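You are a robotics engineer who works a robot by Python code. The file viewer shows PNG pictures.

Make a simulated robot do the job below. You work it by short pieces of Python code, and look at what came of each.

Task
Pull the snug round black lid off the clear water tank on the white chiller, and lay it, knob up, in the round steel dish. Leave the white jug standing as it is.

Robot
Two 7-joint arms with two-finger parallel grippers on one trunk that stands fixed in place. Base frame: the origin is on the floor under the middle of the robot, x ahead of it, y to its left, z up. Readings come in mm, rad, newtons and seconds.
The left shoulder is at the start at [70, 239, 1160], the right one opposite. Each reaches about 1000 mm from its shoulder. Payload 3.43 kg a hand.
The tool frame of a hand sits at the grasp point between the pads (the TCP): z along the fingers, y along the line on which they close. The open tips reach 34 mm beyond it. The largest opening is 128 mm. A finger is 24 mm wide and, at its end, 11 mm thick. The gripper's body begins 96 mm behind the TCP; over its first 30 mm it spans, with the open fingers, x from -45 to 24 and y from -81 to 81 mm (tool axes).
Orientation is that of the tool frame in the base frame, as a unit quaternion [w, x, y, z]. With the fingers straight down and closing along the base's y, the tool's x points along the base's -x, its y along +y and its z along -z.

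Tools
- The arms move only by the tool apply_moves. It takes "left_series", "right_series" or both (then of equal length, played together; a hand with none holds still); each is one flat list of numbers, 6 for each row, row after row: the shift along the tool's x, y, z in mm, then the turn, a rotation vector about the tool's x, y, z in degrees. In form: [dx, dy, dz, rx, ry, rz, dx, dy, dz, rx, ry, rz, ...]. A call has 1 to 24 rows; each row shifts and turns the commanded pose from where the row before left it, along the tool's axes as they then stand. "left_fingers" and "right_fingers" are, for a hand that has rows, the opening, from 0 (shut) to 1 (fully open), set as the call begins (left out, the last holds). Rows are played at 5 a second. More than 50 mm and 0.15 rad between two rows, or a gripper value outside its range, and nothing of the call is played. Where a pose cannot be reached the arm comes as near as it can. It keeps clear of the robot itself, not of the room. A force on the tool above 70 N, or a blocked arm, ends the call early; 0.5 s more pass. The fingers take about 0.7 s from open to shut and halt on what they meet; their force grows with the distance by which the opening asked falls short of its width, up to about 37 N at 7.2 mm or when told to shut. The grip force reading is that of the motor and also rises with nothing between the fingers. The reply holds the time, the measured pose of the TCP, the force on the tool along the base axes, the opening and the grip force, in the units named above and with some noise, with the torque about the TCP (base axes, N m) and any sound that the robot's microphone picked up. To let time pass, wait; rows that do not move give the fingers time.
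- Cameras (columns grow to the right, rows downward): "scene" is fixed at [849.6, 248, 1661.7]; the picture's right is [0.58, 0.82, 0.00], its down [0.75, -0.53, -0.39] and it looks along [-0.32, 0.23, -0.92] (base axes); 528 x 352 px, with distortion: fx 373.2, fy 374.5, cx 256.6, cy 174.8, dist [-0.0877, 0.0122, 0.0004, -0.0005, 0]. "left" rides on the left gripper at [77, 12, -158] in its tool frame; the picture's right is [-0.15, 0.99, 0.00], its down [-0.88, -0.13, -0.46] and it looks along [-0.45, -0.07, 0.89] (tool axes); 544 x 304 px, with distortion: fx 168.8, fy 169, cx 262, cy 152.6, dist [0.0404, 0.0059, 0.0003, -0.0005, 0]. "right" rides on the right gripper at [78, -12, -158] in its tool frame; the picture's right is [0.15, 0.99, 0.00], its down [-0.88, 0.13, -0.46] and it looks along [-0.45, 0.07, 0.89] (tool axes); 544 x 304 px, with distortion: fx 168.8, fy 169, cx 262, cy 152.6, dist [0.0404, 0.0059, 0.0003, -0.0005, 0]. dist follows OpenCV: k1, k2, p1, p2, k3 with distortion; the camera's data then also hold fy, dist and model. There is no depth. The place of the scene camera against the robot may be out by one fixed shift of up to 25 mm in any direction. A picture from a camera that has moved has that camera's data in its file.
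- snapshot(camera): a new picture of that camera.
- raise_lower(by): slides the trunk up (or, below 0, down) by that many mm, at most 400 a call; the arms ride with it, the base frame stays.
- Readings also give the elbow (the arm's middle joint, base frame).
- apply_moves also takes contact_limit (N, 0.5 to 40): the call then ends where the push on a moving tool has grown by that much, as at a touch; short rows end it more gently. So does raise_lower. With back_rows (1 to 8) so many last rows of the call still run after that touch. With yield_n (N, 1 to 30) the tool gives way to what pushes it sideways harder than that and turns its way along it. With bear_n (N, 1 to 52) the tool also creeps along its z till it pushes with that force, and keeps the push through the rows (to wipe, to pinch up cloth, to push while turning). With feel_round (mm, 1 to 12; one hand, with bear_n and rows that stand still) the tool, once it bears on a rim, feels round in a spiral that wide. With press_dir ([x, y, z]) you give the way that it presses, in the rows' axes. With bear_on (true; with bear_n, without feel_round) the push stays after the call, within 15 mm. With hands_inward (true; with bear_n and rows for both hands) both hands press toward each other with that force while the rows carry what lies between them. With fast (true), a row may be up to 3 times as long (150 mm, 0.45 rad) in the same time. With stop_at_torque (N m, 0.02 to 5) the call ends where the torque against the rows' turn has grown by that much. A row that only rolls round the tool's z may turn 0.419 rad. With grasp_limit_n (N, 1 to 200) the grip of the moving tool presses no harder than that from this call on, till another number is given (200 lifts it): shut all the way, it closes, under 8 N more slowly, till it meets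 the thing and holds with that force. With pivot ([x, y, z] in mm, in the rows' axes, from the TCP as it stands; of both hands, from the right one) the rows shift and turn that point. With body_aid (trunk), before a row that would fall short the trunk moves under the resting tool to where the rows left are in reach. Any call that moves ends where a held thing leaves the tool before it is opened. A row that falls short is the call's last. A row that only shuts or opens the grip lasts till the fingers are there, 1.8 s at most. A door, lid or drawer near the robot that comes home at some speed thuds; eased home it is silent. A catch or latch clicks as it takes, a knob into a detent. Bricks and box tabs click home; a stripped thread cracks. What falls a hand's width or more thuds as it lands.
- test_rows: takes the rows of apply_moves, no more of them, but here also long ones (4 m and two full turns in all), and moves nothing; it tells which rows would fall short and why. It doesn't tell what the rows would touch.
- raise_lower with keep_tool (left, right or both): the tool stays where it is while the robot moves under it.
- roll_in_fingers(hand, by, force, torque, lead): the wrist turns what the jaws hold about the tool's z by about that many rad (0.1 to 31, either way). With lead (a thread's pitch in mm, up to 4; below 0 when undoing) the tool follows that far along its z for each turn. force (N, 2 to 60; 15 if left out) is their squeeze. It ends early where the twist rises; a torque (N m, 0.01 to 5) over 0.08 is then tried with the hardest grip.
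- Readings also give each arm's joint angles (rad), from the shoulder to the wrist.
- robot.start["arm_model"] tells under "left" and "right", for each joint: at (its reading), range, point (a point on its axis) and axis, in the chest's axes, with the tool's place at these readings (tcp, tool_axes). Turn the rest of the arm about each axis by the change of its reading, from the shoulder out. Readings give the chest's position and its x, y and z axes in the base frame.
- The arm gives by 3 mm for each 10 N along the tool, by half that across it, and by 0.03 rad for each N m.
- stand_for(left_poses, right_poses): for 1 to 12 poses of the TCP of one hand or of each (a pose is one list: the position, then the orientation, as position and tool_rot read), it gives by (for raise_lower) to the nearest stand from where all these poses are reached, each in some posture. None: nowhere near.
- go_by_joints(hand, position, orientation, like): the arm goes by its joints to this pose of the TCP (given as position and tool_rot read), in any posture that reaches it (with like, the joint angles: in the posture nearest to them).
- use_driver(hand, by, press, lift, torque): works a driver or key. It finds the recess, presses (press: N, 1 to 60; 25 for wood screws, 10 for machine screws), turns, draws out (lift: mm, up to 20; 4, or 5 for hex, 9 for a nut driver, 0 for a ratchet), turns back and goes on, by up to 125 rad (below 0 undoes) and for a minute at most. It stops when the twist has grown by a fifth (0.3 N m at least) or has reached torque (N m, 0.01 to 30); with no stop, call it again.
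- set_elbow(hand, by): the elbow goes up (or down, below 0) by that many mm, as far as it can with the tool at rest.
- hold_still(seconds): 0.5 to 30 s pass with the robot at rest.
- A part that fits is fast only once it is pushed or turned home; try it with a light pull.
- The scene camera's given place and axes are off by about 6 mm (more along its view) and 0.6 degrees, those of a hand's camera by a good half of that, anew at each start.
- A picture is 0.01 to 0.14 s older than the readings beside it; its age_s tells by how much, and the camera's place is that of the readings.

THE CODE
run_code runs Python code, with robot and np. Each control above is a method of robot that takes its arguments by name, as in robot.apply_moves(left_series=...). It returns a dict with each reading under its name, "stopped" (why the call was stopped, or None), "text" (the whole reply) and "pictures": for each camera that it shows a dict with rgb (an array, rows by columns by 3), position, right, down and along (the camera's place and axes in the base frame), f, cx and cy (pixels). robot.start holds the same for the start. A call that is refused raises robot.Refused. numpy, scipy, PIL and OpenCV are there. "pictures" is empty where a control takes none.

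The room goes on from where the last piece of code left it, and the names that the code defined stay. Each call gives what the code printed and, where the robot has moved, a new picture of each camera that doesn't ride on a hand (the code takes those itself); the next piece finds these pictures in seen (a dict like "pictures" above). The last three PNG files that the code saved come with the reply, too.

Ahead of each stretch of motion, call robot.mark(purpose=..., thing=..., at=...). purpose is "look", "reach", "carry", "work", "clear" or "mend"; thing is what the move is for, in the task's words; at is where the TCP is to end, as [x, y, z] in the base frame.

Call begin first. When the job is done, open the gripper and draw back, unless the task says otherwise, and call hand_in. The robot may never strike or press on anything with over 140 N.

Request:
begin()

```text
The code runs in /workdir/runs/start0.
time_s: 0.0
left_position: [403.3, 558.0, 1087.5]
left_tool_rot: [0.0, -0.001, 1.0, 0.001]
left_ft_force: [-0.3, -0.2, 0.3]
left_torque: [-0.01, 0.0, 0.0]
left_finger_gap: 127.7
left_gripper_force: 0.0
left_joint angles: [0.077, 1.7, 0.281, 1.958, 1.831, -1.847, 0.438]
left_elbow: [92.8, 662.2, 1227.0]
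right_position: [672.7, 51.0, 1011.2]
right_tool_rot: [0.0, 0.0, 1.0, 0.0]
right_ft_force: [0.0, 0.0, 0.6]
right_torque: [-0.02, 0.01, -0.01]
right_finger_gap: 128.2
right_gripper_force: 0.1
right_joint angles: [1.424, -0.005, -1.018, 1.201, 1.201, -2.016, 1.079]
right_elbow: [496.3, -211.0, 1114.9]
trunk travel left (down, up): [-640.0, 300.0]
chest position: [3.3, 3.5, 1160.3]
chest axes: [[1.0, 0.0, -0.0036], [0.0, 1.0, -0.0024], [0.0036, 0.0024, 1.0]]
at 0 s; pictures: scene
```

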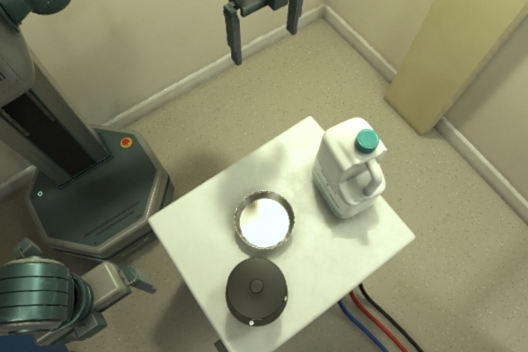

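```python
from PIL import Image
import cv2
print(robot.start.keys())
print(robot.start['arm_model'])
def save(p,name,s=2):
    im=Image.fromarray(p['rgb']); im=im.resize((im.width*s,im.height*s),Image.LANCZOS); im.save(name)
P={}
for c in ['scene','left','right']:
    r=robot.snapshot(camera=c)
    p=r['pictures'][c]; P[c]=p
    print(c,{k:v for k,v in p.items() if k!='rgb'})
    save(p,c+'.png',3 if c=='scene' else 2)
```

```text
dict_keys(['stopped', 'text', 'time_s', 'left_position', 'left_tool_rot', 'left_ft_force', 'left_torque', 'left_finger_gap', 'left_gripper_force', 'left_joint angles', 'left_elbow', 'right_position', 'right_tool_rot', 'right_ft_force', 'right_torque', 'right_finger_gap', 'right_gripper_force', 'right_joint angles', 'right_elbow', 'trunk travel left (down, up)', 'chest position', 'chest axes', 'pictures', 'arm_model'])
{'left': {'at': [0.0761, 1.69978, 0.28152, 1.95878, 1.83102, -1.84603, 0.4372], 'range': [[-1.15192, 2.96706], [-0.40143, 2.56563], [-2.56563, 2.56563], [0.03491, 2.51327], [-2.86234, 2.86234], [-2.00713, 2.00713], [-3.00197, 3.00197]], 'point': [[65.8, 160.5, 1.0], [65.8, 236.7, 1.2], [64.5, 364.1, 18.0], [92.0, 660.2, 68.6], [196.9, 645.7, 106.6], [396.1, 552.1, 169.6], [396.4, 552.3, 114.6]], 'axis': [[0.0, -1.0, -0.0024], [0.9968, -0.0002, 0.0796], [0.0102, -0.9914, -0.1306], [0.3528, 0.1258, -0.9272], [-0.87, 0.4089, -0.2756], [-0.4236, -0.9058, -0.0065], [-0.0064, -0.0042, 1.0]], 'slides': [False, False, False, False, False, False, False], 'tcp': [397.6, 553.1, -66.4], 'tool_axes': [[-1.0, 0.0002, -0.0064], [0.0002, 1.0, 0.0042], [0.0064, 0.0042, -1.0]]}, 'right': {'at': [1.42506, -0.00471, -1.01805, 1.20009, 1.20096, -2.01516, 1.07844], 'range': [[-1.15192, 2.96706], [-0.40143, 2.56563], [-2.56563, 2.56563], [0.03491, 2.51327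], [-2.86234, 2.86234], [-2.00713, 2.00713], [-3.00197, 3.00197]], 'point': [[65.8, -166.1, 0.2], [65.8, -242.2, 0.0], [193.1, -241.6, -18.2], [492.2, -212.3, -43.6], [567.2, -136.7, -7.2], [664.3, 45.0, 92.5], [664.7, 45.2, 37.5]], 'axis': [[0.0, -1.0, -0.0024], [-0.1417, 0.0024, -0.9899], [0.9899, 0.005, -0.1417], [0.123, -0.5271, 0.8409], [0.4243, 0.7939, 0.4355], [0.8809, -0.4732, 0.0044], [0.0069, 0.0035, -1.0]], 'slides': [False, False, False, False, False, False, False], 'tcp': [665.9, 45.8, -143.5], 'tool_axes': [[-1.0, 0.0005, -0.0069], [0.0005, 1.0, 0.0035], [0.0069, 0.0035, -1.0]]}}
scene {'position': array([ 849.6,  248. , 1661.7]), 'right': array([0.5775, 0.8164, 0.    ]), 'down': array([ 0.7507, -0.531 , -0.3931]), 'along': array([-0.3209,  0.227 , -0.9195]), 'f': 373.2, 'cx': 256.6, 'cy': 174.8, 'fy': 374.5, 'dist': array([-0.0877,  0.0122,  0.0004, -0.0005,  0.    ]), 'model': 'radial', 'age_s': 0.121}
left {'position': array([ 327.6,  569. , 1244.9]), 'right': array([ 0.1482,  0.989 , -0.0012]), 'down': array([ 0.8807, -0.1315,  0.4552]), 'along': array([ 0.45  , -0.0684, -0.8904]), 'f': 168.8, 'cx': 262.0, 'cy': 152.6, 'fy': 169.0, 'dist': array([ 0.0404,  0.0059,  0.0003, -0.0005,  0.    ]), 'model': 'radial', 'age_s': 0.123}
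right {'position': array([ 595.9,   38.9, 1169.9]), 'right': array([-1.453e-01,  9.894e-01, -8.000e-04]), 'down': array([0.8802, 0.1296, 0.4564]), 'along': array([ 0.4517,  0.0656, -0.8897]), 'f': 168.8, 'cx': 262.0, 'cy': 152.6, 'fy': 169.0, 'dist': array([ 0.0404,  0.0059,  0.0003, -0.0005,  0.    ]), 'model': 'radial', 'age_s': 0.131}
at 0 s; pictures: scene.png, left.png, right.png
```

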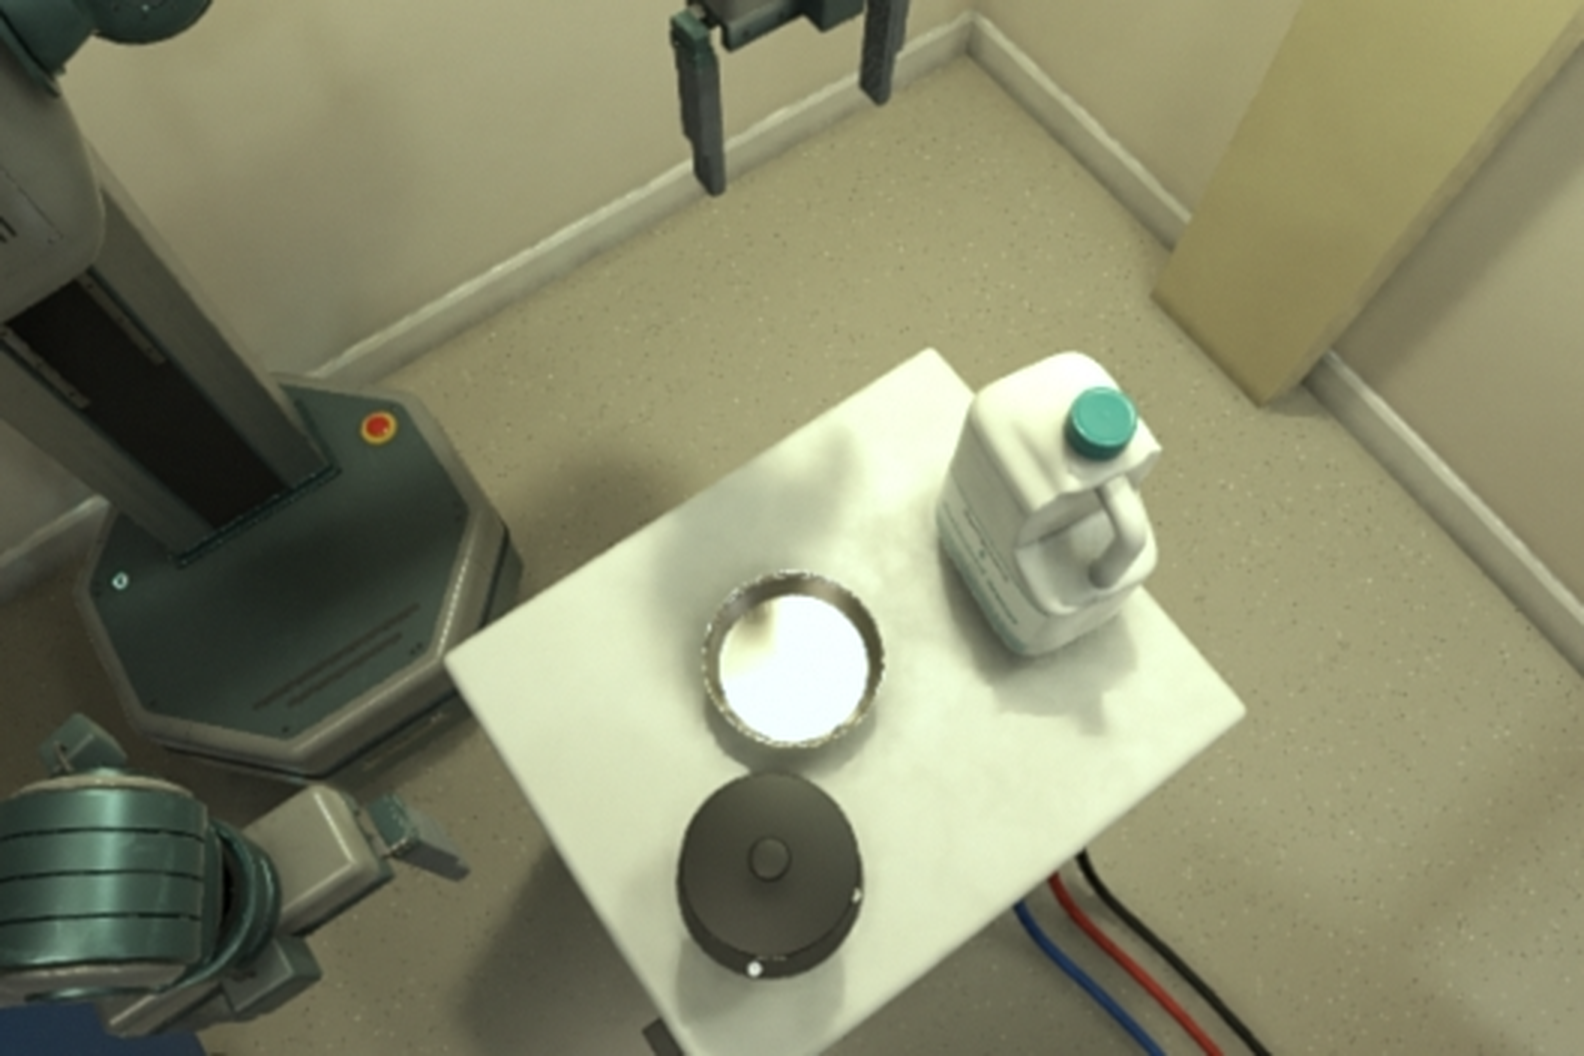

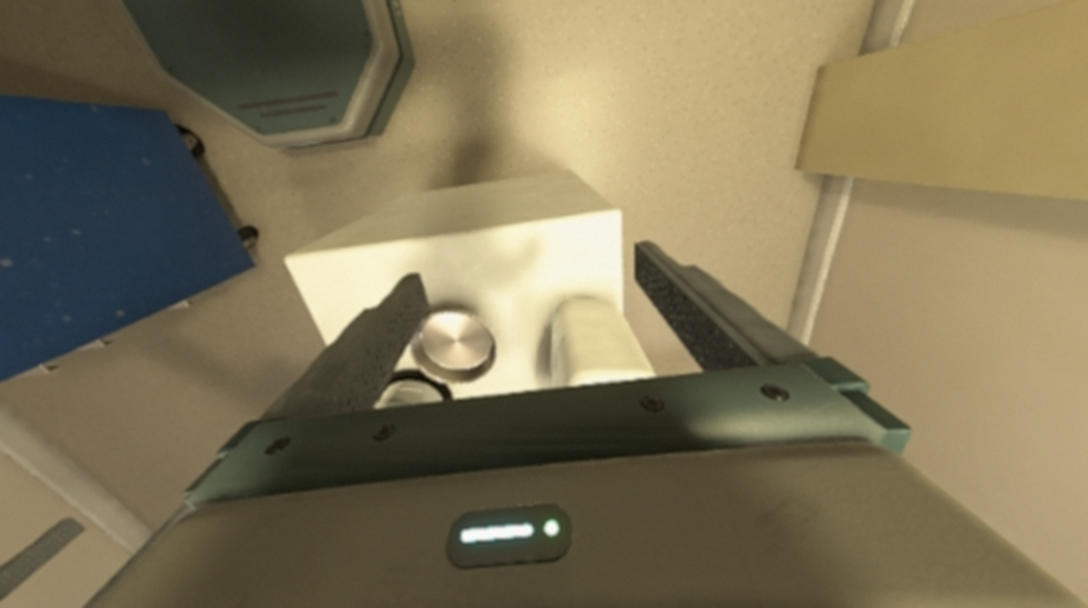

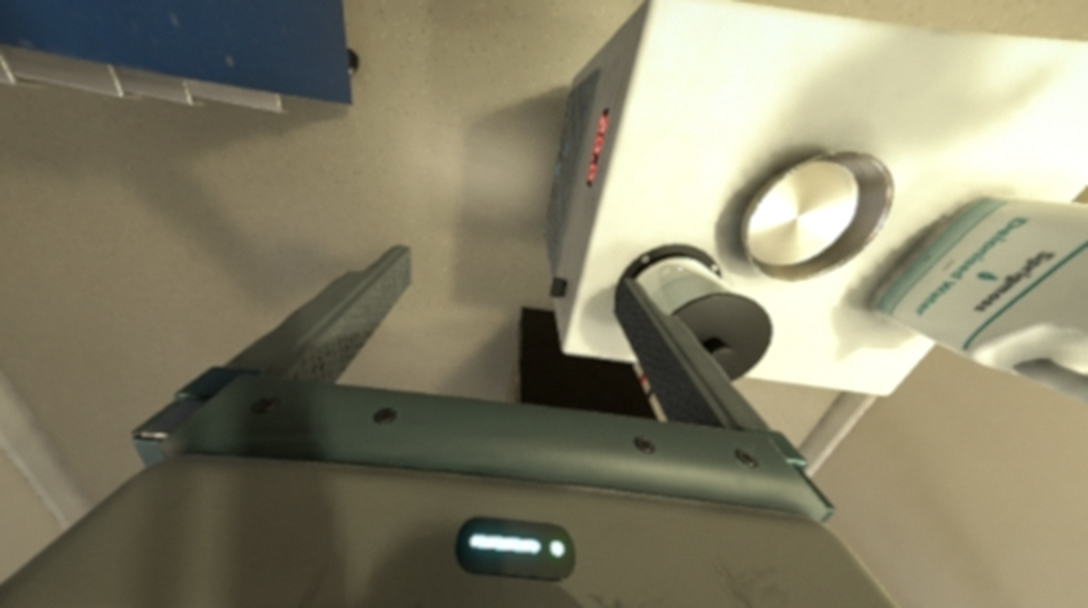

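```python
def crop(p,box,name,s=8):
    im=Image.fromarray(p['rgb']).crop(box); im=im.resize((im.width*s,im.height*s),Image.BICUBIC); im.save(name)
def Kd(p):
    return np.array([[p['f'],0,p['cx']],[0,p['fy'],p['cy']],[0,0,1.]]),np.array(p['dist'])
def ray(p,u,v):
    K,d=Kd(p)
    n=cv2.undistortPointsIter(np.array([[[u,v]]],float),K,d,None,None,(3,100,1e-9))[0,0]
    w=n[0]*p['right']+n[1]*p['down']+p['along']
    return np.array(p['position']),w/np.linalg.norm(w)
def atz(p,u,v,z):
    o,w=ray(p,u,v); return o+w*(z-o[2])/w[2]
def proj(p,X):
    X=np.atleast_2d(X)-p['position']
    c=np.stack([X@p['right'],X@p['down'],X@p['along']],1)
    K,d=Kd(p)
    return cv2.projectPoints(c,np.zeros(3),np.zeros(3),K,d)[0][:,0]
def tri(obs):
    A=np.zeros((3,3));b=np.zeros(3);R=[]
    for p,u,v in obs:
        o,w=ray(p,u,v);M=np.eye(3)-np.outer(w,w);A+=M;b+=M@o;R.append((o,M))
    X=np.linalg.solve(A,b)
    return X,[np.linalg.norm(M@(X-o)) for o,M in R]
crop(P['scene'],(200,175,330,340),'a.png',7)
crop(P['right'],(290,60,460,220),'b.png',7)
crop(P['left'],(130,90,340,210),'c.png',6)
```

```text
at 0 s; pictures: a.png, b.png, c.png
```

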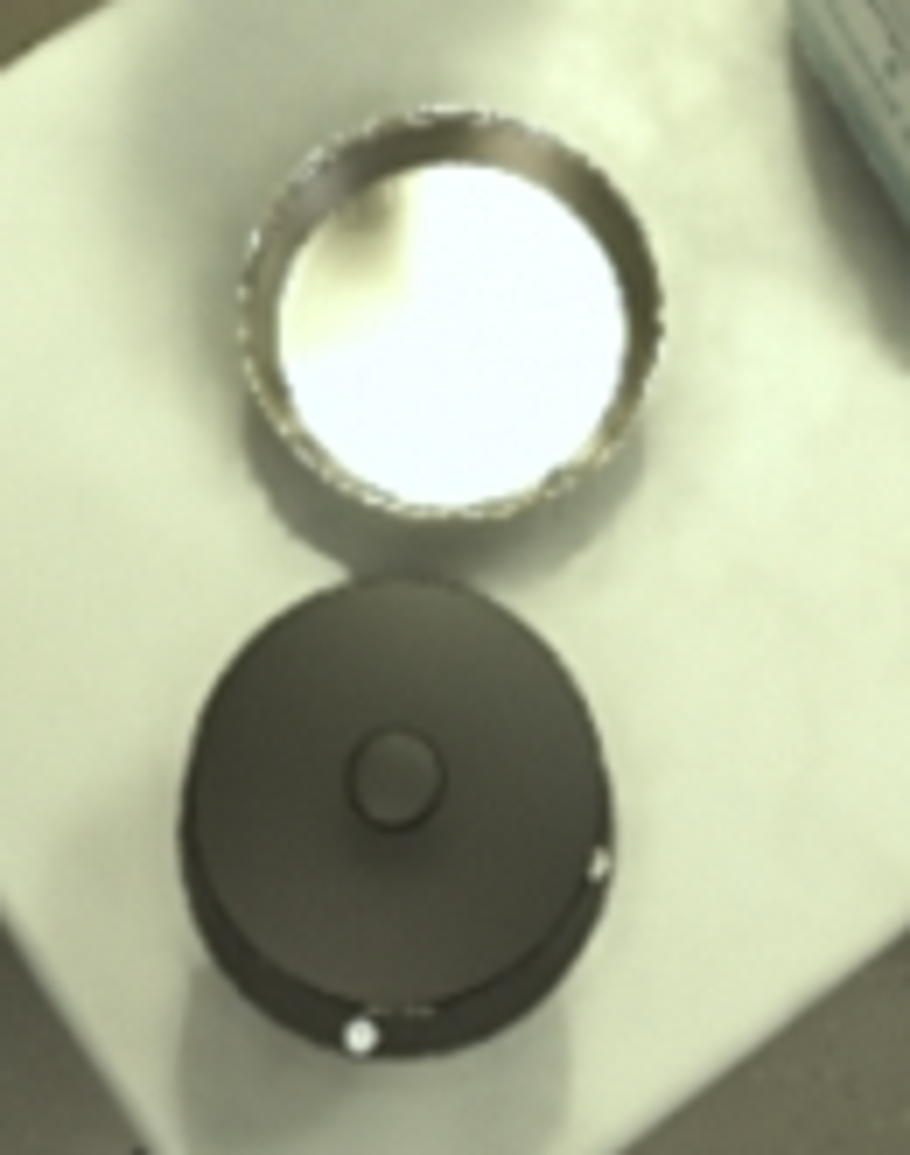

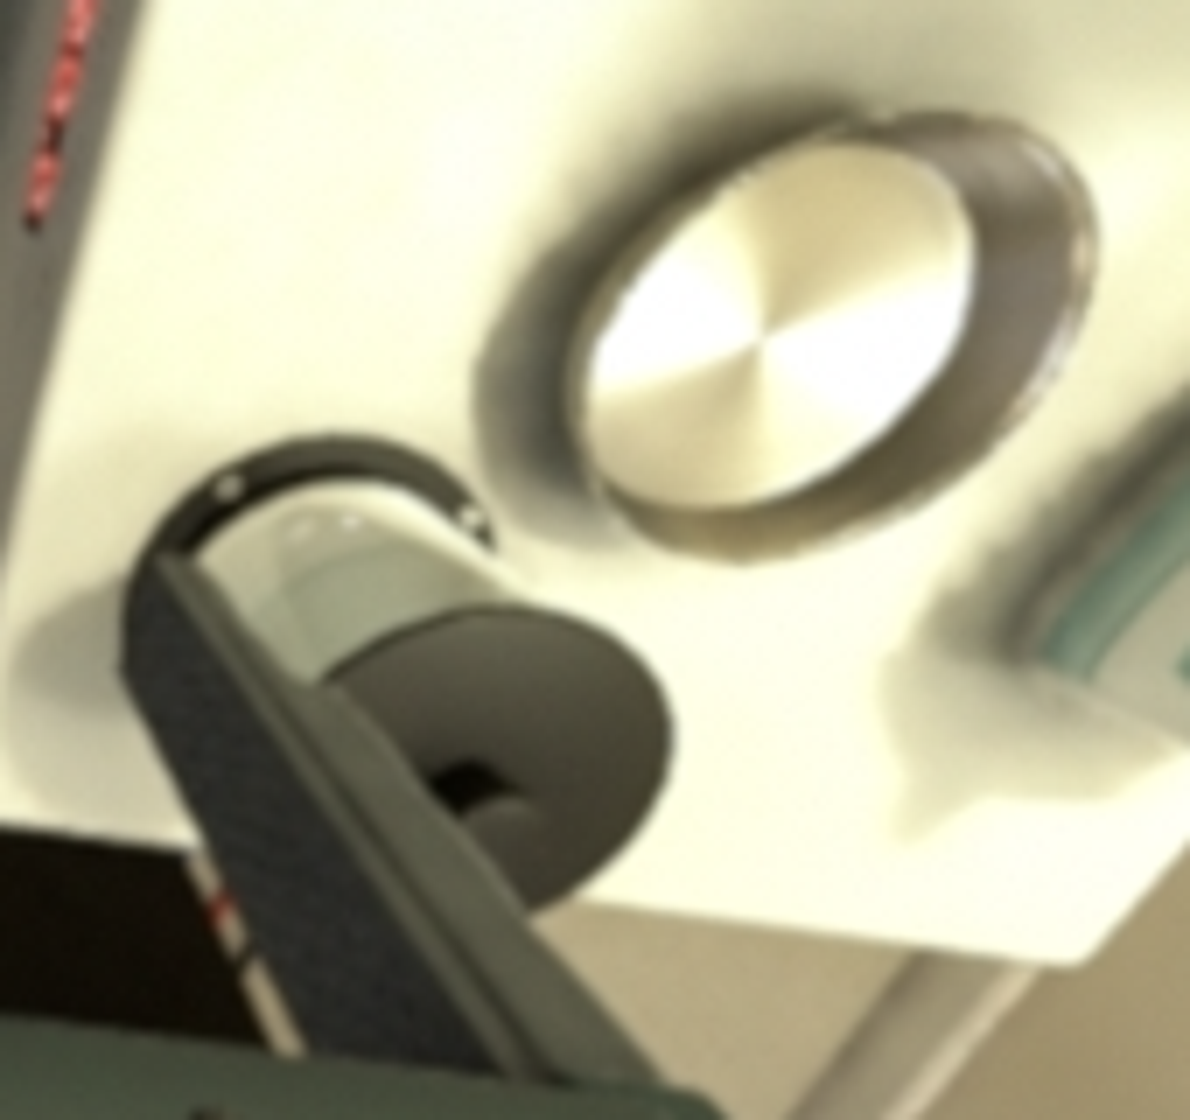

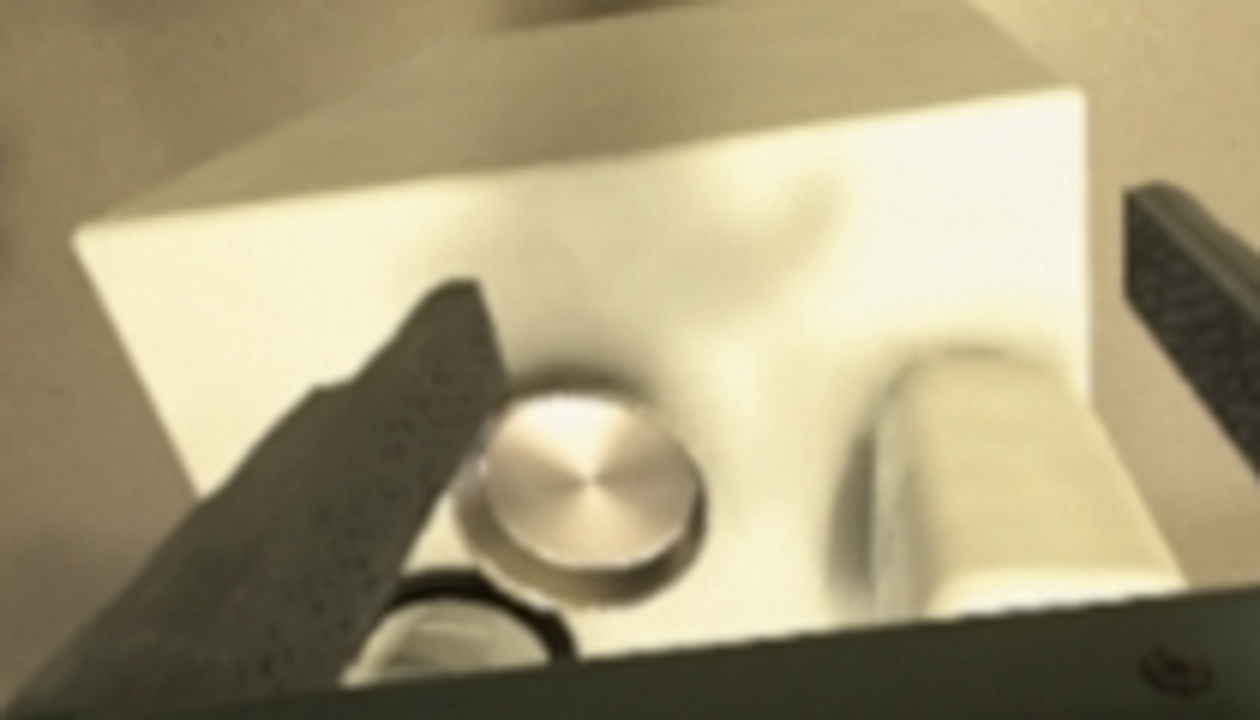

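```python
S,L,Rr=P['scene'],P['left'],P['right']
a=lambda x,y:(S,200+(x+.5)/7-.5,175+(y+.5)/7-.5)
b=lambda x,y:(Rr,290+(x+.5)/7-.5,60+(y+.5)/7-.5)
c=lambda x,y:(L,130+(x+.5)/6-.5,90+(y+.5)/6-.5)
s3=lambda x,y:(S,(x+.5)/3-.5,(y+.5)/3-.5)
r2=lambda x,y:(Rr,(x+.5)/2-.5,(y+.5)/2-.5)
np.set_printoptions(precision=1,suppress=True)
print('dish',tri([b(762,344),c(588,485)]),tri([b(762,344),c(588,485),a(452,335)]))
print('corner near right',tri([s3(445,657),c(72,235)]))
print('corner near left',tri([s3(931,346),c(1083,88)]))
print('corner far left',tri([s3(1247,711),b(1078,968)]))
print('knob',tri([a(397,778),b(505,830)]))
for o in [a(452,335),b(762,344),c(588,485)]:
    print(atz(*o,740))
from scipy.optimize import least_squares
def circfit(obs,x0):
    def f(x):
        return [np.linalg.norm(atz(p,u,v,x[2])[:2]-x[:2])-x[3] for p,u,v in obs]
    r=least_squares(f,x0);return r.x,r.fun
print('lid',circfit([a(397,574),a(250,640),a(195,790),a(260,955),a(400,1005),a(540,940),a(603,790),a(545,640),b(330,683),b(420,628),b(510,607),b(620,640),b(673,740),b(630,850),b(540,910)],[750,250,850,65]))
print('dishrim',circfit([a(450,105),a(300,168),a(240,310),a(300,460),a(450,521),a(600,465),a(663,315),a(600,170),b(568,400),b(620,520),b(740,565),b(950,480),b(1098,260),b(1050,140),b(950,112),b(750,170),b(630,280)],[650,350,780,75]))
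print('dishfloor',circfit([a(450,163),a(280,330),a(330,460),a(450,503),a(625,335),a(570,210),b(700,510),b(850,460),b(975,260),b(930,165),c(590,570),c(695,490),c(485,480)],[650,350,750,65]))
```

```text
dish (array([645.1, 395. , 726.3]), [np.float64(1.8575115121423198), np.float64(1.8575115121423824)]) (array([644.4, 403.7, 727.1]), [np.float64(6.840329779293366), np.float64(8.886029200911064), np.float64(13.680265876034143)])
corner near right (array([454.5, 170.7, 724.6]), [np.float64(6.5322504454445545), np.float64(6.5322504454445935)])
corner near left (array([455.3, 706.4, 725. ]), [np.float64(10.922717712294395), np.float64(10.922717712294263)])
corner far left (array([911. , 722.8, 698.5]), [np.float64(8.589800716592055), np.float64(8.589800716592014)])
knob (array([779.7, 295.4, 858.2]), [np.float64(7.63758772162501), np.float64(7.637587721625006)])
[646.5 415.2 740. ]
[645.2 385.2 740. ]
[634.8 399.1 740. ]
lid (array([777. , 298. , 831.3,  62.8]), array([ 7.2,  4.4, -0.9, -1.7, -3.1, -2.8,  1.3,  5.3,  5.8,  0.6, -3. ,
       -9.2, -8.5,  0.1,  4.4]))
dishrim (array([642.7, 419. , 729.5,  79.8]), array([ 8.3,  5.3, -0.5, -5.5, -8.6, -6.6, -2.1,  3.5,  9.2,  5.7,  6.3,
       -0.4, -3.2, -5. , -6.1, -2.3,  2.1]))
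dishfloor (array([643.6, 408.2, 732.1,  61.6]), array([  9.5,  -5.7,  -5.4,  -3.1,   9.7,  12.1,   3.1,  -8.7, -12.1,
        -2.5,   1.5,  -9.9,  11.6]))
at 0 s; pictures: none, as the robot has not moved
```

```python
lid_obs=[a(397,574),a(250,640),a(195,790),a(260,955),a(400,1005),a(540,940),a(603,790),a(545,640),b(330,683),b(420,628),b(510,607),b(620,640),b(673,740),b(630,850),b(540,910)]
rim_obs=[a(450,105),a(300,168),a(240,310),a(300,460),a(450,521),a(600,465),a(663,315),a(600,170),b(568,400),b(620,520),b(740,565),b(950,480),b(1098,260),b(1050,140),b(950,112),b(750,170),b(630,280)]
pts=[[b(762,344),c(588,485),a(452,335)],[s3(445,657),c(72,235)],[s3(931,346),c(1083,88)],[s3(1247,711),b(1078,968)]]
S0=np.array([849.6,248,1661.7])
def f(x):
    S['position']=S0+x[:3]
    r=[]
    for o in pts:r+=list(tri(o)[1])
    for obs,y in((lid_obs,x[3:7]),(rim_obs,x[7:11])):
        r+=[np.linalg.norm(atz(p,u,v,y[2])[:2]-y[:2])-y[3] for p,u,v in obs]
    # left finger tips
    for X,o in (([403.3,558-69,1053.5],s3(712,190)),([403.3,558+69,1053.5],s3(877,98))):
        oo,w=ray(*o);r+=list(np.cross(np.array(X)-oo,w)*.5)
    r+=list(x[:3]*.05)
    return r
r=least_squares(f,[0,-20,0,777,290,830,62,645,395,750,75]);print(r.x,r.fun);f(r.x)
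for o in pts:print(tri(o))
print(tri([a(397,778),b(505,830)]))
for z in (850,860,870,880):print(atz(*a(397,778),z),np.linalg.norm(atz(*a(347,778),z)-atz(*a(447,778),z)))
print('jug cap',atz(*s3(1102,420),1000))
for q in [(940,520),(1020,650),(1140,590)]: print(atz(*s3(*q),730))
```

```text
[  2.6 -24.7   2.3 777.  275.8 849.7  62.8 644.8 393.3 756.2  76.2] [ 2.1  1.8  1.   0.9  0.9  0.8  0.8  1.1  1.1  0.5 -0.3 -1.5  1.5  1.1
 -0.5 -0.5 -0.2 -1.2 -0.2  1.3  0.1 -0.2  1.3 -1.3  2.6  1.3  0.1  0.5
 -0.   0.4 -0.1  0.3  3.2 -1.4  0.2 -1.8  0.5 -0.4 -2.3 -2.1 -1.1 -1.5
 -3.4 -0.4  0.8 -2.7 -2.4  0.1 -1.2  0.1]
(array([645.3, 394.4, 726.1]), [np.float64(2.0708671803921224), np.float64(1.8000228530520566), np.float64(0.9708684914140954)])
(array([454.4, 149.3, 705.6]), [np.float64(0.8741197059220868), np.float64(0.8741197059219706)])
(array([454. , 699.7, 712.4]), [np.float64(0.7504561430944616), np.float64(0.7504561430944492)])
(array([907. , 697.6, 711.6]), [np.float64(1.0945689248271404), np.float64(1.0945689248272805)])
(array([776.8, 276.2, 873.1]), [np.float64(1.6323135876680208), np.float64(1.632313587667905)])
[775.8 276.6 850. ] 30.279350402186417
[776.7 276.  860. ] 29.907349895128668
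[777.7 275.3 870. ] 29.535349388070962
[778.6 274.6 880. ] 29.163348881013192
jug cap [ 687.   615.4 1000. ]
[611.  582.8 730. ]
[747.6 563.2 730. ]
[768.1 687.3 730. ]
at 0 s; pictures: none, as the robot has not moved
```

```python
from scipy.spatial.transform import Rotation as Ro
def Rq(q): return Ro.from_quat([q[1],q[2],q[3],q[0]])
cur=robot.start
R0=Rq([0,0,1,0]).as_matrix()
def rows_from(path,R=R0):
    d=np.diff(np.array(path,float),axis=0)
    return [float(v) for x in d for v in list(R.T@x)+[0,0,0]]
def ease(n):
    t=np.linspace(0,1,n+1);return (1-np.cos(np.pi*t))/2
def bez(ctrl,n):
    from math import comb
    C=np.array(ctrl,float);k=len(C)-1
    t=np.linspace(0,1,400)
    B=sum(comb(k,i)*np.outer((1-t)**(k-i)*t**i,C[i]) for i in range(k+1))
    s=np.r_[0,np.cumsum(np.linalg.norm(np.diff(B,axis=0),axis=1))]
    e=ease(n)*s[-1]
    return np.stack([np.interp(e,s,B[:,j]) for j in range(3)],1)
p0=np.array(cur['left_position'])
print(robot.test_rows(left_series=rows_from([p0,[777,276,950],[777,276,886],[777,276,960],[645,394,950],[645,394,770],[645,394,950]]))['text'])
print(robot.stand_for(left_poses=[[777,276,886,0,0,1,0],[777,276,960,0,0,1,0],[645,394,770,0,0,1,0]]))
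```

```text
left hand would fall short: row 1, 2, 3, 4, 5 (row 1: joint 1, 2 at its end (1 is at the shoulder); short by 76.0 mm and 0.0 rad; another posture of the arm reaches the last pose; with body_aid the robot looks for a place from which the rows are in reach)
{'stopped': None, 'text': 'by: 0.0', 'by': 0.0, 'pictures': {}}
at 0 s; pictures: scene
```

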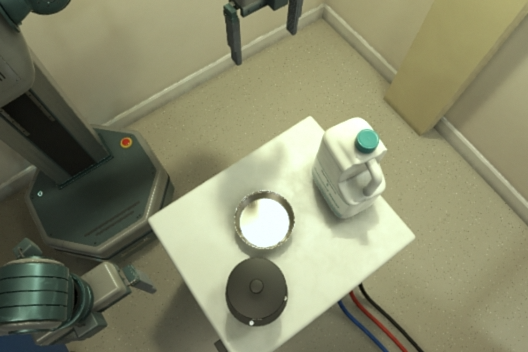

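```python
np.set_printoptions(precision=2,suppress=True)
CH=np.array(cur['chest position']);CA=np.array(cur['chest axes']).T
def fk(q,h='left'):
    m=robot.start['arm_model'][h];R=np.eye(3);t=np.zeros(3);pts=[]
    for i in range(7):
        p=np.array(m['point'][i]);ax=np.array(m['axis'][i]);ax=ax/np.linalg.norm(ax)
        pts.append(CH+CA@(R@p+t))
        Ri=Ro.from_rotvec(ax*(q[i]-m['at'][i])).as_matrix()
        t=t+R@(p-Ri@p);R=R@Ri
    return CH+CA@(R@np.array(m['tcp'])+t),CA@R@np.array(m['tool_axes']).T,np.array(pts)
q0=np.array(cur['left_joint angles']);print(fk(q0));print(fk(cur['right_joint angles'],'right'))
rg=np.array(robot.start['arm_model']['left']['range'])
def ik(X,R,qs,w=1.):
    def f(q):
        p,Rm,_=fk(q);return np.r_[p-X,300*Ro.from_matrix(Rm@R.T).as_rotvec(),w*(q-qs)]
    r=least_squares(f,np.clip(qs,rg[:,0]+.02,rg[:,1]-.02),bounds=(rg[:,0]+.01,rg[:,1]-.01));return r.x,np.linalg.norm(r.fun[:6])
for X in ([777,276,950],[777,276,886],[645,394,770]):
    print(X)
    for j1 in (0.3,.6,.9,1.2,1.5):
        q,e=ik(np.array(X),R0,np.array([j1,.4,0.4-j1,1.,1.5,-1.7,0]));print(q,round(e,2),fk(q)[2][3])
```

```text
(array([ 400.55,  556.77, 1091.39]), array([[-1., -0.,  0.],
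       [-0.,  1.,  0.],
       [-0.,  0., -1.]]), array([[  69.1 ,  164.  , 1160.68],
       [  69.1 ,  240.2 , 1160.7 ],
       [  67.85,  367.64, 1177.22],
       [  95.49,  663.85, 1227.09],
       [ 200.52,  649.53, 1264.79],
       [ 399.99,  556.25, 1327.4 ],
       [ 400.07,  556.34, 1272.4 ]]))
(array([ 668.2 ,   49.11, 1013.8 ]), array([[-1.,  0.,  0.],
       [-0.,  1.,  0.],
       [-0.,  0., -1.]]), array([[  69.1 , -162.6 , 1160.66],
       [  69.1 , -238.7 , 1160.64],
       [ 196.31, -238.11, 1141.85],
       [ 495.29, -208.78, 1114.99],
       [ 570.36, -133.02, 1150.91],
       [ 667.69,   49.  , 1249.8 ],
       [ 667.83,   49.04, 1194.8 ]]))
[777, 276, 950]
[ 1.28  0.33 -0.67  0.97  0.83 -2.    0.34] 0.01 [ 471.37  358.44 1067.01]
[ 1.28  0.33 -0.69  0.97  0.84 -1.99  0.34] 0.0 [ 471.27  359.63 1068.1 ]
[ 1.33  0.37 -0.83  0.97  0.98 -1.93  0.39] 0.0 [ 469.98  374.2  1083.75]
[ 1.39  0.42 -1.01  0.97  1.14 -1.86  0.44] 0.0 [ 468.54  388.   1104.34]
[ 1.47  0.45 -1.22  0.96  1.32 -1.76  0.47] 0.0 [ 467.05  399.2  1130.23]
[777, 276, 886]
[ 1.16  0.29 -0.56  0.96  0.68 -1.95  0.28] 0.01 [ 461.68  344.67 1020.88]
[ 1.2   0.33 -0.69  0.96  0.81 -1.91  0.33] 0.0 [ 461.59  359.4  1032.96]
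[ 1.24  0.37 -0.84  0.96  0.95 -1.85  0.38] 0.0 [ 461.73  374.2  1049.05]
[ 1.3   0.42 -1.02  0.96  1.11 -1.77  0.43] 0.0 [ 462.18  388.02 1070.06]
[ 1.38  0.45 -1.24  0.96  1.29 -1.67  0.47] 0.0 [ 463.05  399.   1096.22]
[645, 394, 770]
[ 0.71  0.57 -0.38  1.46  0.74 -1.96  0.28] 0.0 [330.62 460.58 900.65]
[ 0.74  0.63 -0.5   1.46  0.84 -1.9   0.35] 0.0 [330.05 481.61 919.43]
[ 0.81  0.71 -0.67  1.46  0.97 -1.8   0.42] 0.01 [331.11 504.86 946.48]
[ 0.92  0.79 -0.91  1.46  1.12 -1.68  0.49] 0.01 [335.19 527.82 984.48]
[ 1.09  0.86 -1.21  1.46  1.27 -1.53  0.56] 0.01 [ 343.25  544.55 1031.1 ]
at 0 s; pictures: none, as the robot has not moved
```

```python
qg,e=ik(np.array([777,276,970]),R0,np.array([1.47,.45,-1.22,.96,1.32,-1.76,.47]));print(qg,e)
for t in np.linspace(0,1,11):
    p,Rm,J=fk(q0+(qg-q0)*t);print(round(t,1),p,np.degrees(Ro.from_matrix(Rm@R0.T).as_rotvec()),J[3],J[5])
print('handle',tri([s3(1102,578),r2(1025,367)]))
for path in ([[403,400,1000],[600,300,980],[777,276,960]],[[450,420,960],[600,300,960],[777,276,960]],[[550,558,1087],[777,276,1050],[777,276,960]],[[380,300,1087],[777,276,960]],[[480,520,900],[600,400,920],[777,276,960]]):
    print(path,robot.test_rows(left_series=rows_from([p0]+path))['text'])
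crop(S,(290,100,420,250),'a.png',7);crop(Rr,(420,70,544,220),'b.png',7)
```

```text
[ 1.49  0.45 -1.22  0.96  1.33 -1.79  0.47] 0.00012637476556802722
0.0 [ 400.55  556.77 1091.39] [ 0.12 -0.14  0.08] [  95.49  663.85 1227.09] [ 399.99  556.25 1327.4 ]
0.1 [ 418.34  577.73 1052.61] [-6.57 -1.33  6.05] [  99.45  668.57 1173.52] [ 411.49  604.39 1287.01]
0.2 [ 444.49  583.36 1009.1 ] [-12.65  -1.39  10.2 ] [ 118.18  665.36 1123.1 ] [ 434.24  634.28 1239.33]
0.3 [479.29 572.68 966.28] [-17.68  -0.51  12.53] [ 150.23  654.28 1079.84] [ 469.37  643.54 1191.18]
0.4 [521.24 546.61 929.35] [-21.22   1.01  13.15] [ 193.07  635.58 1047.15] [ 515.4   631.73 1149.4 ]
0.5 [567.55 507.89 902.42] [-22.91   2.77  12.29] [ 243.35  609.68 1027.64] [ 568.65  600.22 1119.62]
0.6 [615.03 460.63 888.03] [-22.5    4.33  10.29] [ 297.15  577.19 1022.82] [ 624.11  551.95 1105.46]
0.7 [660.98 409.59 887.28] [-19.89   5.2    7.59] [ 350.33  538.87 1033.07] [ 676.54  490.94 1108.29]
0.8 [703.69 359.49 900.45] [-15.12   4.98   4.66] [ 398.86  495.56 1057.59] [ 721.41  421.74 1127.41]
0.9 [742.46 314.16 927.75] [-8.39  3.32  1.99] [ 439.14  448.22 1094.53] [ 755.5   348.8  1160.84]
1.0 [777. 276. 970.] [-0. -0. -0.] [ 468.28  397.83 1141.16] [ 777.01  275.99 1206.01]
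handle (array([754.78, 611.91, 843.62]), [np.float64(1.7391094127115756), np.float64(1.7391094127114726)])
[[403, 400, 1000], [600, 300, 980], [777, 276, 960]] left hand would fall short: row 3 (row 3: joint 1, 2 at its end (1 is at the shoulder); short by 77.0 mm and 0.0 rad; another posture of the arm reaches the last pose; with body_aid the robot looks for a place from which the rows are in reach)
[[450, 420, 960], [600, 300, 960], [777, 276, 960]] left hand would fall short: row 3 (row 3: joint 1, 2 at its end (1 is at the shoulder); short by 79.0 mm and 0.0 rad; another posture of the arm reaches the last pose; with body_aid the robot looks for a place from which the rows are in reach)
[[550, 558, 1087], [777, 276, 1050], [777, 276, 960]] left hand would fall short: row 2, 3 (row 2: joint 1, 2 at its end (1 is at the shoulder); short by 68.0 mm and 0.0 rad; another posture of the arm reaches the last pose; with body_aid the robot looks for a place from which the rows are in reach)
[[380, 300, 1087], [777, 276, 960]] left hand would fall short: row 2 (row 2: joint 1, 2 at its end (1 is at the shoulder); short by 80.0 mm and 0.0 rad; another posture of the arm reaches the last pose; with body_aid the robot looks for a place from which the rows are in reach)
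[[480, 520, 900], [600, 400, 920], [777, 276, 960]] left hand would fall short: row 3 (row 3: joint 1, 2 at its end (1 is at the shoulder); short by 81.0 mm and 0.0 rad; another posture of the arm reaches the last pose; with body_aid the robot looks for a place from which the rows are in reach)
at 0 s; pictures: scene, a.png, b.png
```

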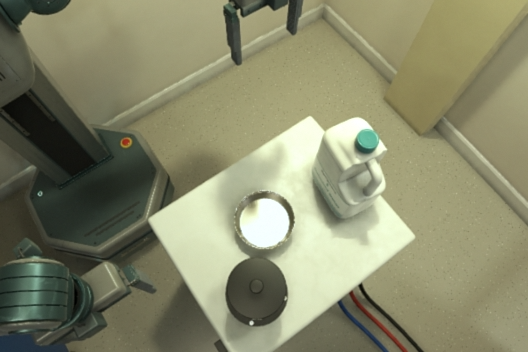

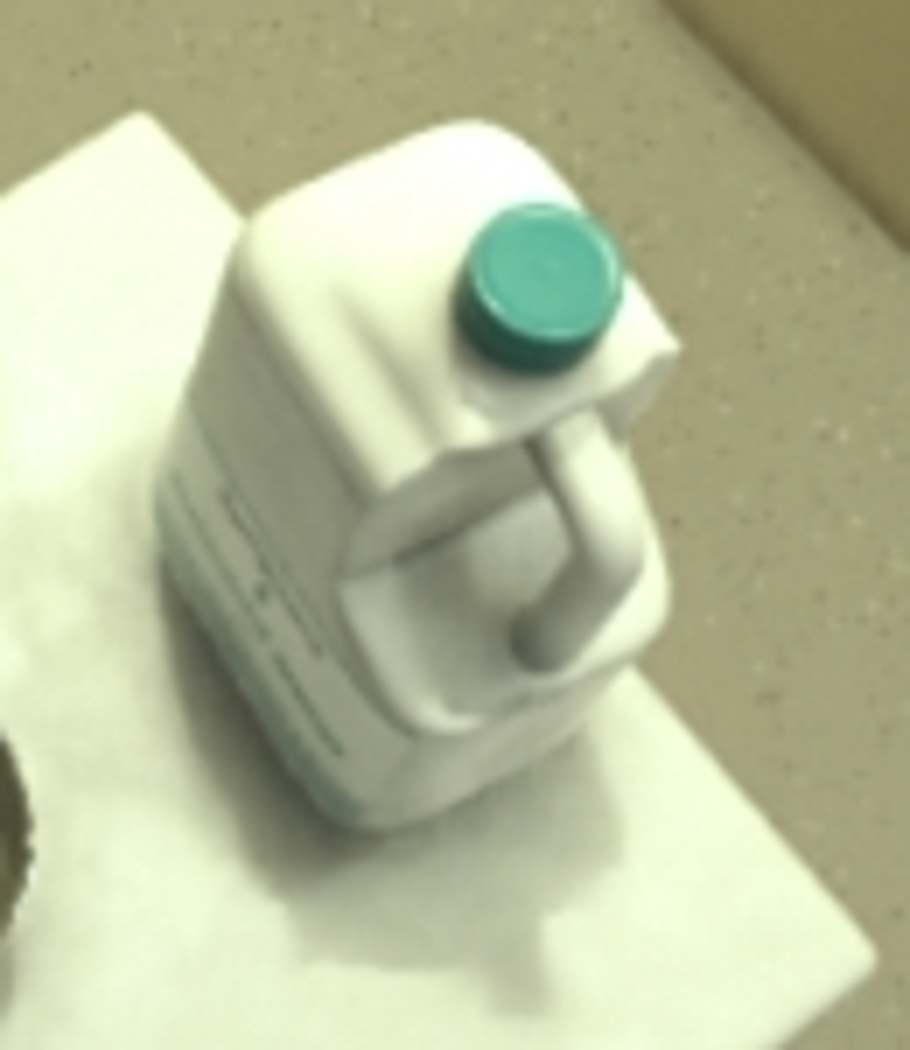

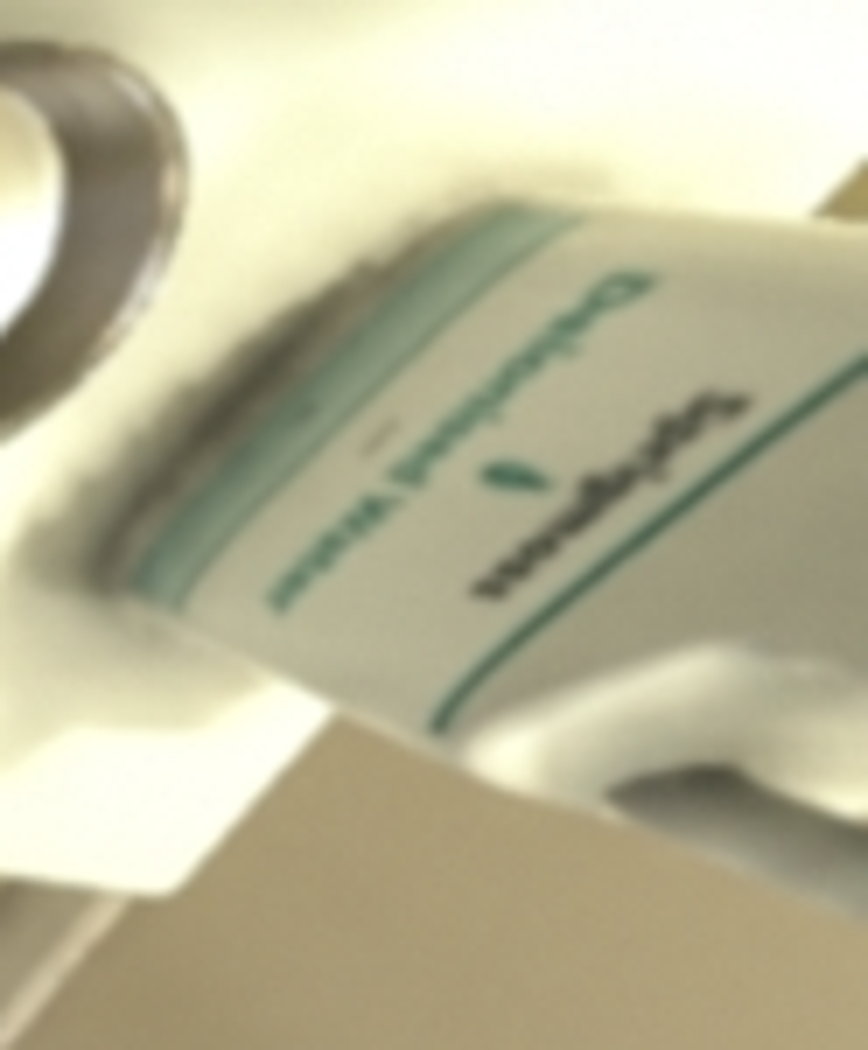

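```python
jl,jh=np.array([595,560,710]),np.array([780,700,1010])
tp=np.array([[x,y,z] for x in(-15,15) for y in(-81,81) for z in(34,-30)]+[[x,y,-96] for x in(-45,24) for y in(-81,81)]+[[100,12,-158]])
def evalpath(qa,qb):
    A=fk(qa)[0];B=fk(qb)[0];u=(B-A)/np.linalg.norm(B-A);dev=0;cl=1e9;zm=1e9;tilt=0
    for t in np.linspace(0,1,31):
        p,Rm,J=fk(qa+(qb-qa)*t);dev=max(dev,np.linalg.norm(np.cross(p-A,u)));zm=min(zm,p[2])
        W=p+tp@Rm.T;cl=min(cl,np.linalg.norm(np.maximum(0,np.maximum(jl-W,W-jh)),axis=1).min());tilt=max(tilt,np.degrees(Ro.from_matrix(Rm@R0.T).magnitude()))
    return np.array([dev,zm,cl,tilt])
for X in ([777,276,1000],[777,276,1050],[720,310,1030],[650,350,1050],[580,400,1050],[520,440,1060],[480,480,1060]):
    print(X)
    for j1 in (.6,1.0,1.4,1.8):
        q,e=ik(np.array(X),R0,np.array([j1,.8,0.3-j1,1.5,1.5,-1.7,0.4]));print('  ',q,round(e,1),fk(q)[2][3],evalpath(q0,q))
```

```text
[777, 276, 1000]
   [ 1.4   0.36 -0.82  0.94  0.99 -2.    0.39] 0.0 [ 476.07  369.38 1113.15] [168.72 906.4    0.    23.45]
   [ 1.46  0.4  -1.01  0.94  1.16 -1.92  0.43] 0.0 [ 473.18  383.58 1133.6 ] [162.31 904.2    0.    24.65]
   [ 1.55  0.44 -1.24  0.94  1.36 -1.81  0.47] 0.0 [ 469.57  395.75 1161.77] [156.52 900.19   0.    26.57]
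   [ 1.65  0.46 -1.51  0.94  1.57 -1.69  0.48] 0.0 [ 465.74  401.67 1194.93] [153.45 893.9    0.    29.25]
[777, 276, 1050]
   [ 1.52  0.37 -0.95  0.89  1.12 -2.    0.4 ] 0.0 [ 478.16  371.51 1159.74] [168.79 926.64   0.    24.85]
   [ 1.54  0.38 -1.01  0.89  1.18 -1.97  0.42] 0.0 [ 476.86  375.4  1165.99] [167.18 925.67   0.    25.25]
   [ 1.62  0.42 -1.24  0.89  1.38 -1.87  0.45] 0.0 [ 471.75  386.8  1191.61] [162.59 921.11   0.    27.11]
   [ 1.72  0.44 -1.5   0.89  1.59 -1.76  0.46] 0.0 [ 466.09  392.58 1221.92] [161.06 914.17   0.    29.73]
[720, 310, 1030]
   [ 1.46  0.58 -1.02  1.24  1.3  -2.    0.57] 0.0 [ 442.27  451.51 1134.85] [131.6  944.75   0.    20.57]
   [ 1.46  0.58 -1.02  1.24  1.3  -2.    0.57] 0.0 [ 442.27  451.51 1134.86] [131.6  944.75   0.    20.57]
   [ 1.54  0.62 -1.2   1.24  1.43 -1.9   0.59] 0.0 [ 436.68  462.59 1162.08] [127.9  943.28   0.    21.93]
   [ 1.7   0.64 -1.51  1.24  1.62 -1.74  0.6 ] 0.0 [ 428.22  471.06 1208.77] [125.26 938.58   0.    24.57]
[650, 350, 1050]
   [ 1.49  0.78 -1.08  1.51  1.48 -2.    0.7 ] 0.0 [ 392.98  522.25 1149.53] [ 99.77 979.25  31.46  17.15]
   [ 1.49  0.78 -1.08  1.51  1.48 -2.    0.7 ] 0.0 [ 392.98  522.25 1149.53] [ 99.77 979.25  31.46  17.15]
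   [ 1.53  0.8  -1.15  1.51  1.52 -1.96  0.7 ] 0.0 [ 389.89  525.98 1160.6 ] [ 99.08 978.89  33.72  17.55]
   [ 1.74  0.83 -1.51  1.51  1.68 -1.77  0.69] 0.0 [ 375.99  535.61 1216.61] [ 98.53 974.62  30.85  19.88]
[580, 400, 1050]
   [ 1.46  0.98 -1.05  1.73  1.57 -2.    0.73] 0.0 [ 330.5   580.87 1146.76] [  73.32 1002.76   58.8    13.05]
   [ 1.46  0.98 -1.05  1.73  1.57 -2.    0.73] 0.0 [ 330.5   580.87 1146.77] [  73.32 1002.76   58.8    13.05]
   [ 1.49  0.99 -1.11  1.73  1.59 -1.97  0.73] 0.0 [ 327.65  583.28 1155.34] [  73.18 1002.36   58.93   13.28]
   [ 1.77  1.03 -1.51  1.73  1.71 -1.78  0.72] 0.0 [ 311.3   591.36 1211.67] [ 74.8  997.39  62.34  15.12]
[520, 440, 1060]
   [ 1.46  1.15 -1.03  1.87  1.66 -2.    0.73] 0.0 [ 270.88  619.44 1154.25] [  53.7  1025.65   73.32    9.96]
   [ 1.46  1.15 -1.03  1.87  1.66 -2.    0.73] 0.0 [ 270.88  619.44 1154.26] [  53.7  1025.65   73.32    9.96]
   [ 1.49  1.16 -1.08  1.87  1.67 -1.98  0.73] 0.0 [ 268.84  620.57 1159.42] [  53.85 1025.31   73.32   10.06]
   [ 1.81  1.19 -1.5   1.87  1.75 -1.82  0.71] 0.0 [ 251.91  626.15 1207.59] [  57.28 1019.76   73.32   11.4 ]
[480, 480, 1060]
   [ 1.4   1.28 -0.97  1.93  1.68 -2.    0.66] 0.0 [ 219.89  642.43 1153.47] [  40.43 1039.16  101.27    7.28]
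   [ 1.4   1.28 -0.97  1.93  1.68 -2.    0.66] 0.0 [ 219.89  642.43 1153.48] [  40.43 1039.16  101.27    7.28]
   [ 1.47  1.29 -1.05  1.93  1.7  -1.97  0.66] 0.0 [ 216.48  643.76 1161.51] [  40.87 1038.42  101.27    7.44]
   [ 1.82  1.32 -1.49  1.93  1.75 -1.85  0.64] 0.0 [ 202.7   646.83 1197.93] [  44.53 1032.82  101.27    8.46]
at 0 s; pictures: none, as the robot has not moved
```

```python
X=np.array([560,395,1065]);q,e=ik(X,R0,np.array([1.7,1.05,-1.38,1.75,1.68,-1.85,.72]));print(q,e,evalpath(q0,q))
assert evalpath(q0,q)[2]>65
robot.mark(purpose='reach',thing='black lid of the water tank',at=[777,276,887])
cur=robot.go_by_joints(hand='left',position=X.tolist(),orientation=[0,0,1,0],like=q.tolist());print(cur['text'])
L1=robot.snapshot(camera='left')['pictures']['left'];save(L1,'left.png')
p0=np.array(cur['left_position'])
print(robot.test_rows(left_series=rows_from([p0,[777,276,950],[777,276,886],[777,276,960],[645,394,950],[645,394,770],[645,394,950]]))['text'])
```

```text
[ 1.71  1.05 -1.37  1.79  1.71 -1.86  0.77] 0.0003812502669847961 [  69.66 1010.59   78.77   14.02]
time_s: 5.7
left_position: [561.3, 395.0, 1064.7]
left_tool_rot: [0.0, -0.001, 1.0, -0.002]
left_ft_force: [-0.4, 0.1, 0.5]
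left_torque: [0.03, 0.0, -0.01]
left_finger_gap: 127.7
left_gripper_force: 0.0
left_joint angles: [1.679, 1.051, -1.319, 1.812, 1.707, -1.89, 0.792]
left_elbow: [307.9, 595.1, 1194.1]
right_position: [672.7, 51.1, 1011.0]
right_tool_rot: [-0.001, 0.0, 1.0, 0.0]
right_ft_force: [0.0, -0.1, -0.1]
right_torque: [-0.02, -0.02, 0.01]
right_finger_gap: 128.2
right_gripper_force: 0.2
right_joint angles: [1.433, -0.002, -1.031, 1.201, 1.215, -2.009, 1.086]
right_elbow: [496.7, -208.5, 1117.8]
trunk travel left (down, up): [-640.0, 300.0]
chest position: [4.8, 1.5, 1159.1]
chest axes: [[1.0, 0.0, -0.0045], [0.0, 1.0, -0.0019], [0.0045, 0.0019, 1.0]]
every row is in reach
at 6 s; pictures: scene, left.png
```

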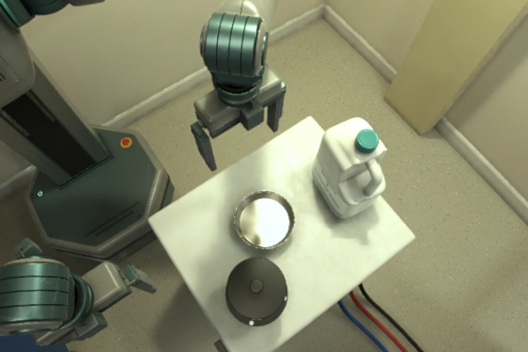

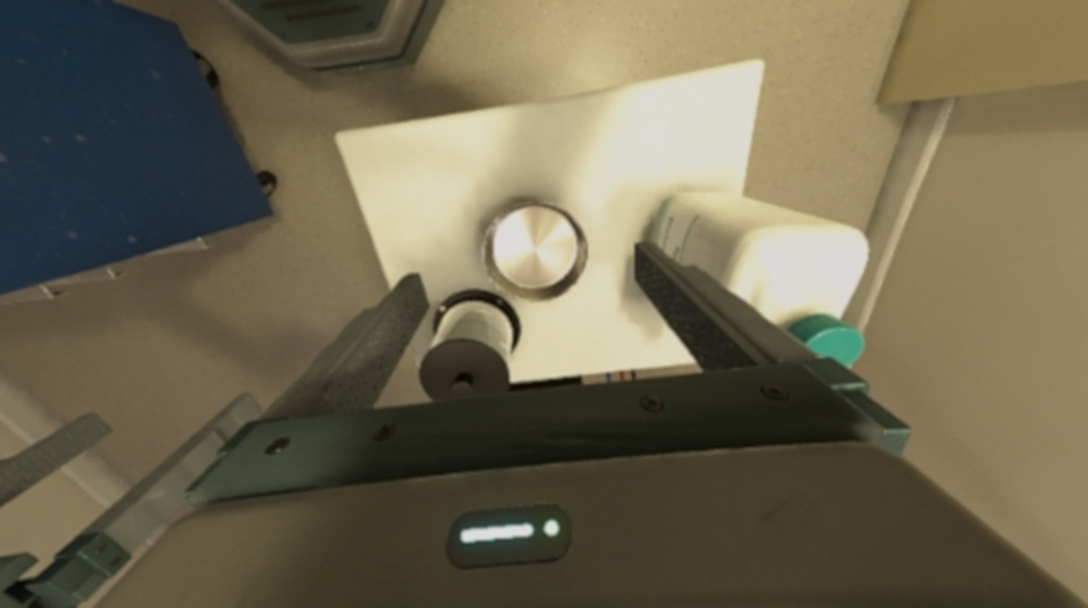

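```python
crop(L1,(195,90,305,210),'a.png',10)
def uv(p,X,box,s): return (proj(p,np.array(X,float))-np.array(box[:2])+.5)*s-.5
print(uv(L1,[[777,276,873],[777,276,850],[645.3,394.4,726],[645,394,714]],(195,90),10))
l2=lambda x,y:(L1,(x+.5)/2-.5,(y+.5)/2-.5)
print(tri([l2(335,134),s3(445,657),c(72,235)]),tri([l2(763,59),s3(931,346),c(1083,88)]),tri([l2(835,347),s3(1103,418)]))
```

```text
[[ 346.95 1069.2 ]
 [ 361.43 1012.12]
 [ 711.28  362.96]
 [ 709.13  350.03]]
(array([453.87, 150.63, 704.2 ]), [np.float64(3.315161263517132), np.float64(2.1471352406238777), np.float64(1.8127400922337993)]) (array([453.97, 699.67, 712.07]), [np.float64(0.3099778634407672), np.float64(0.904731269761516), np.float64(0.6082084535259397)]) (array([679.7 , 633.02, 979.66]), [np.float64(3.575679250529178), np.float64(3.575679250529378)])
at 6 s; pictures: a.png
```

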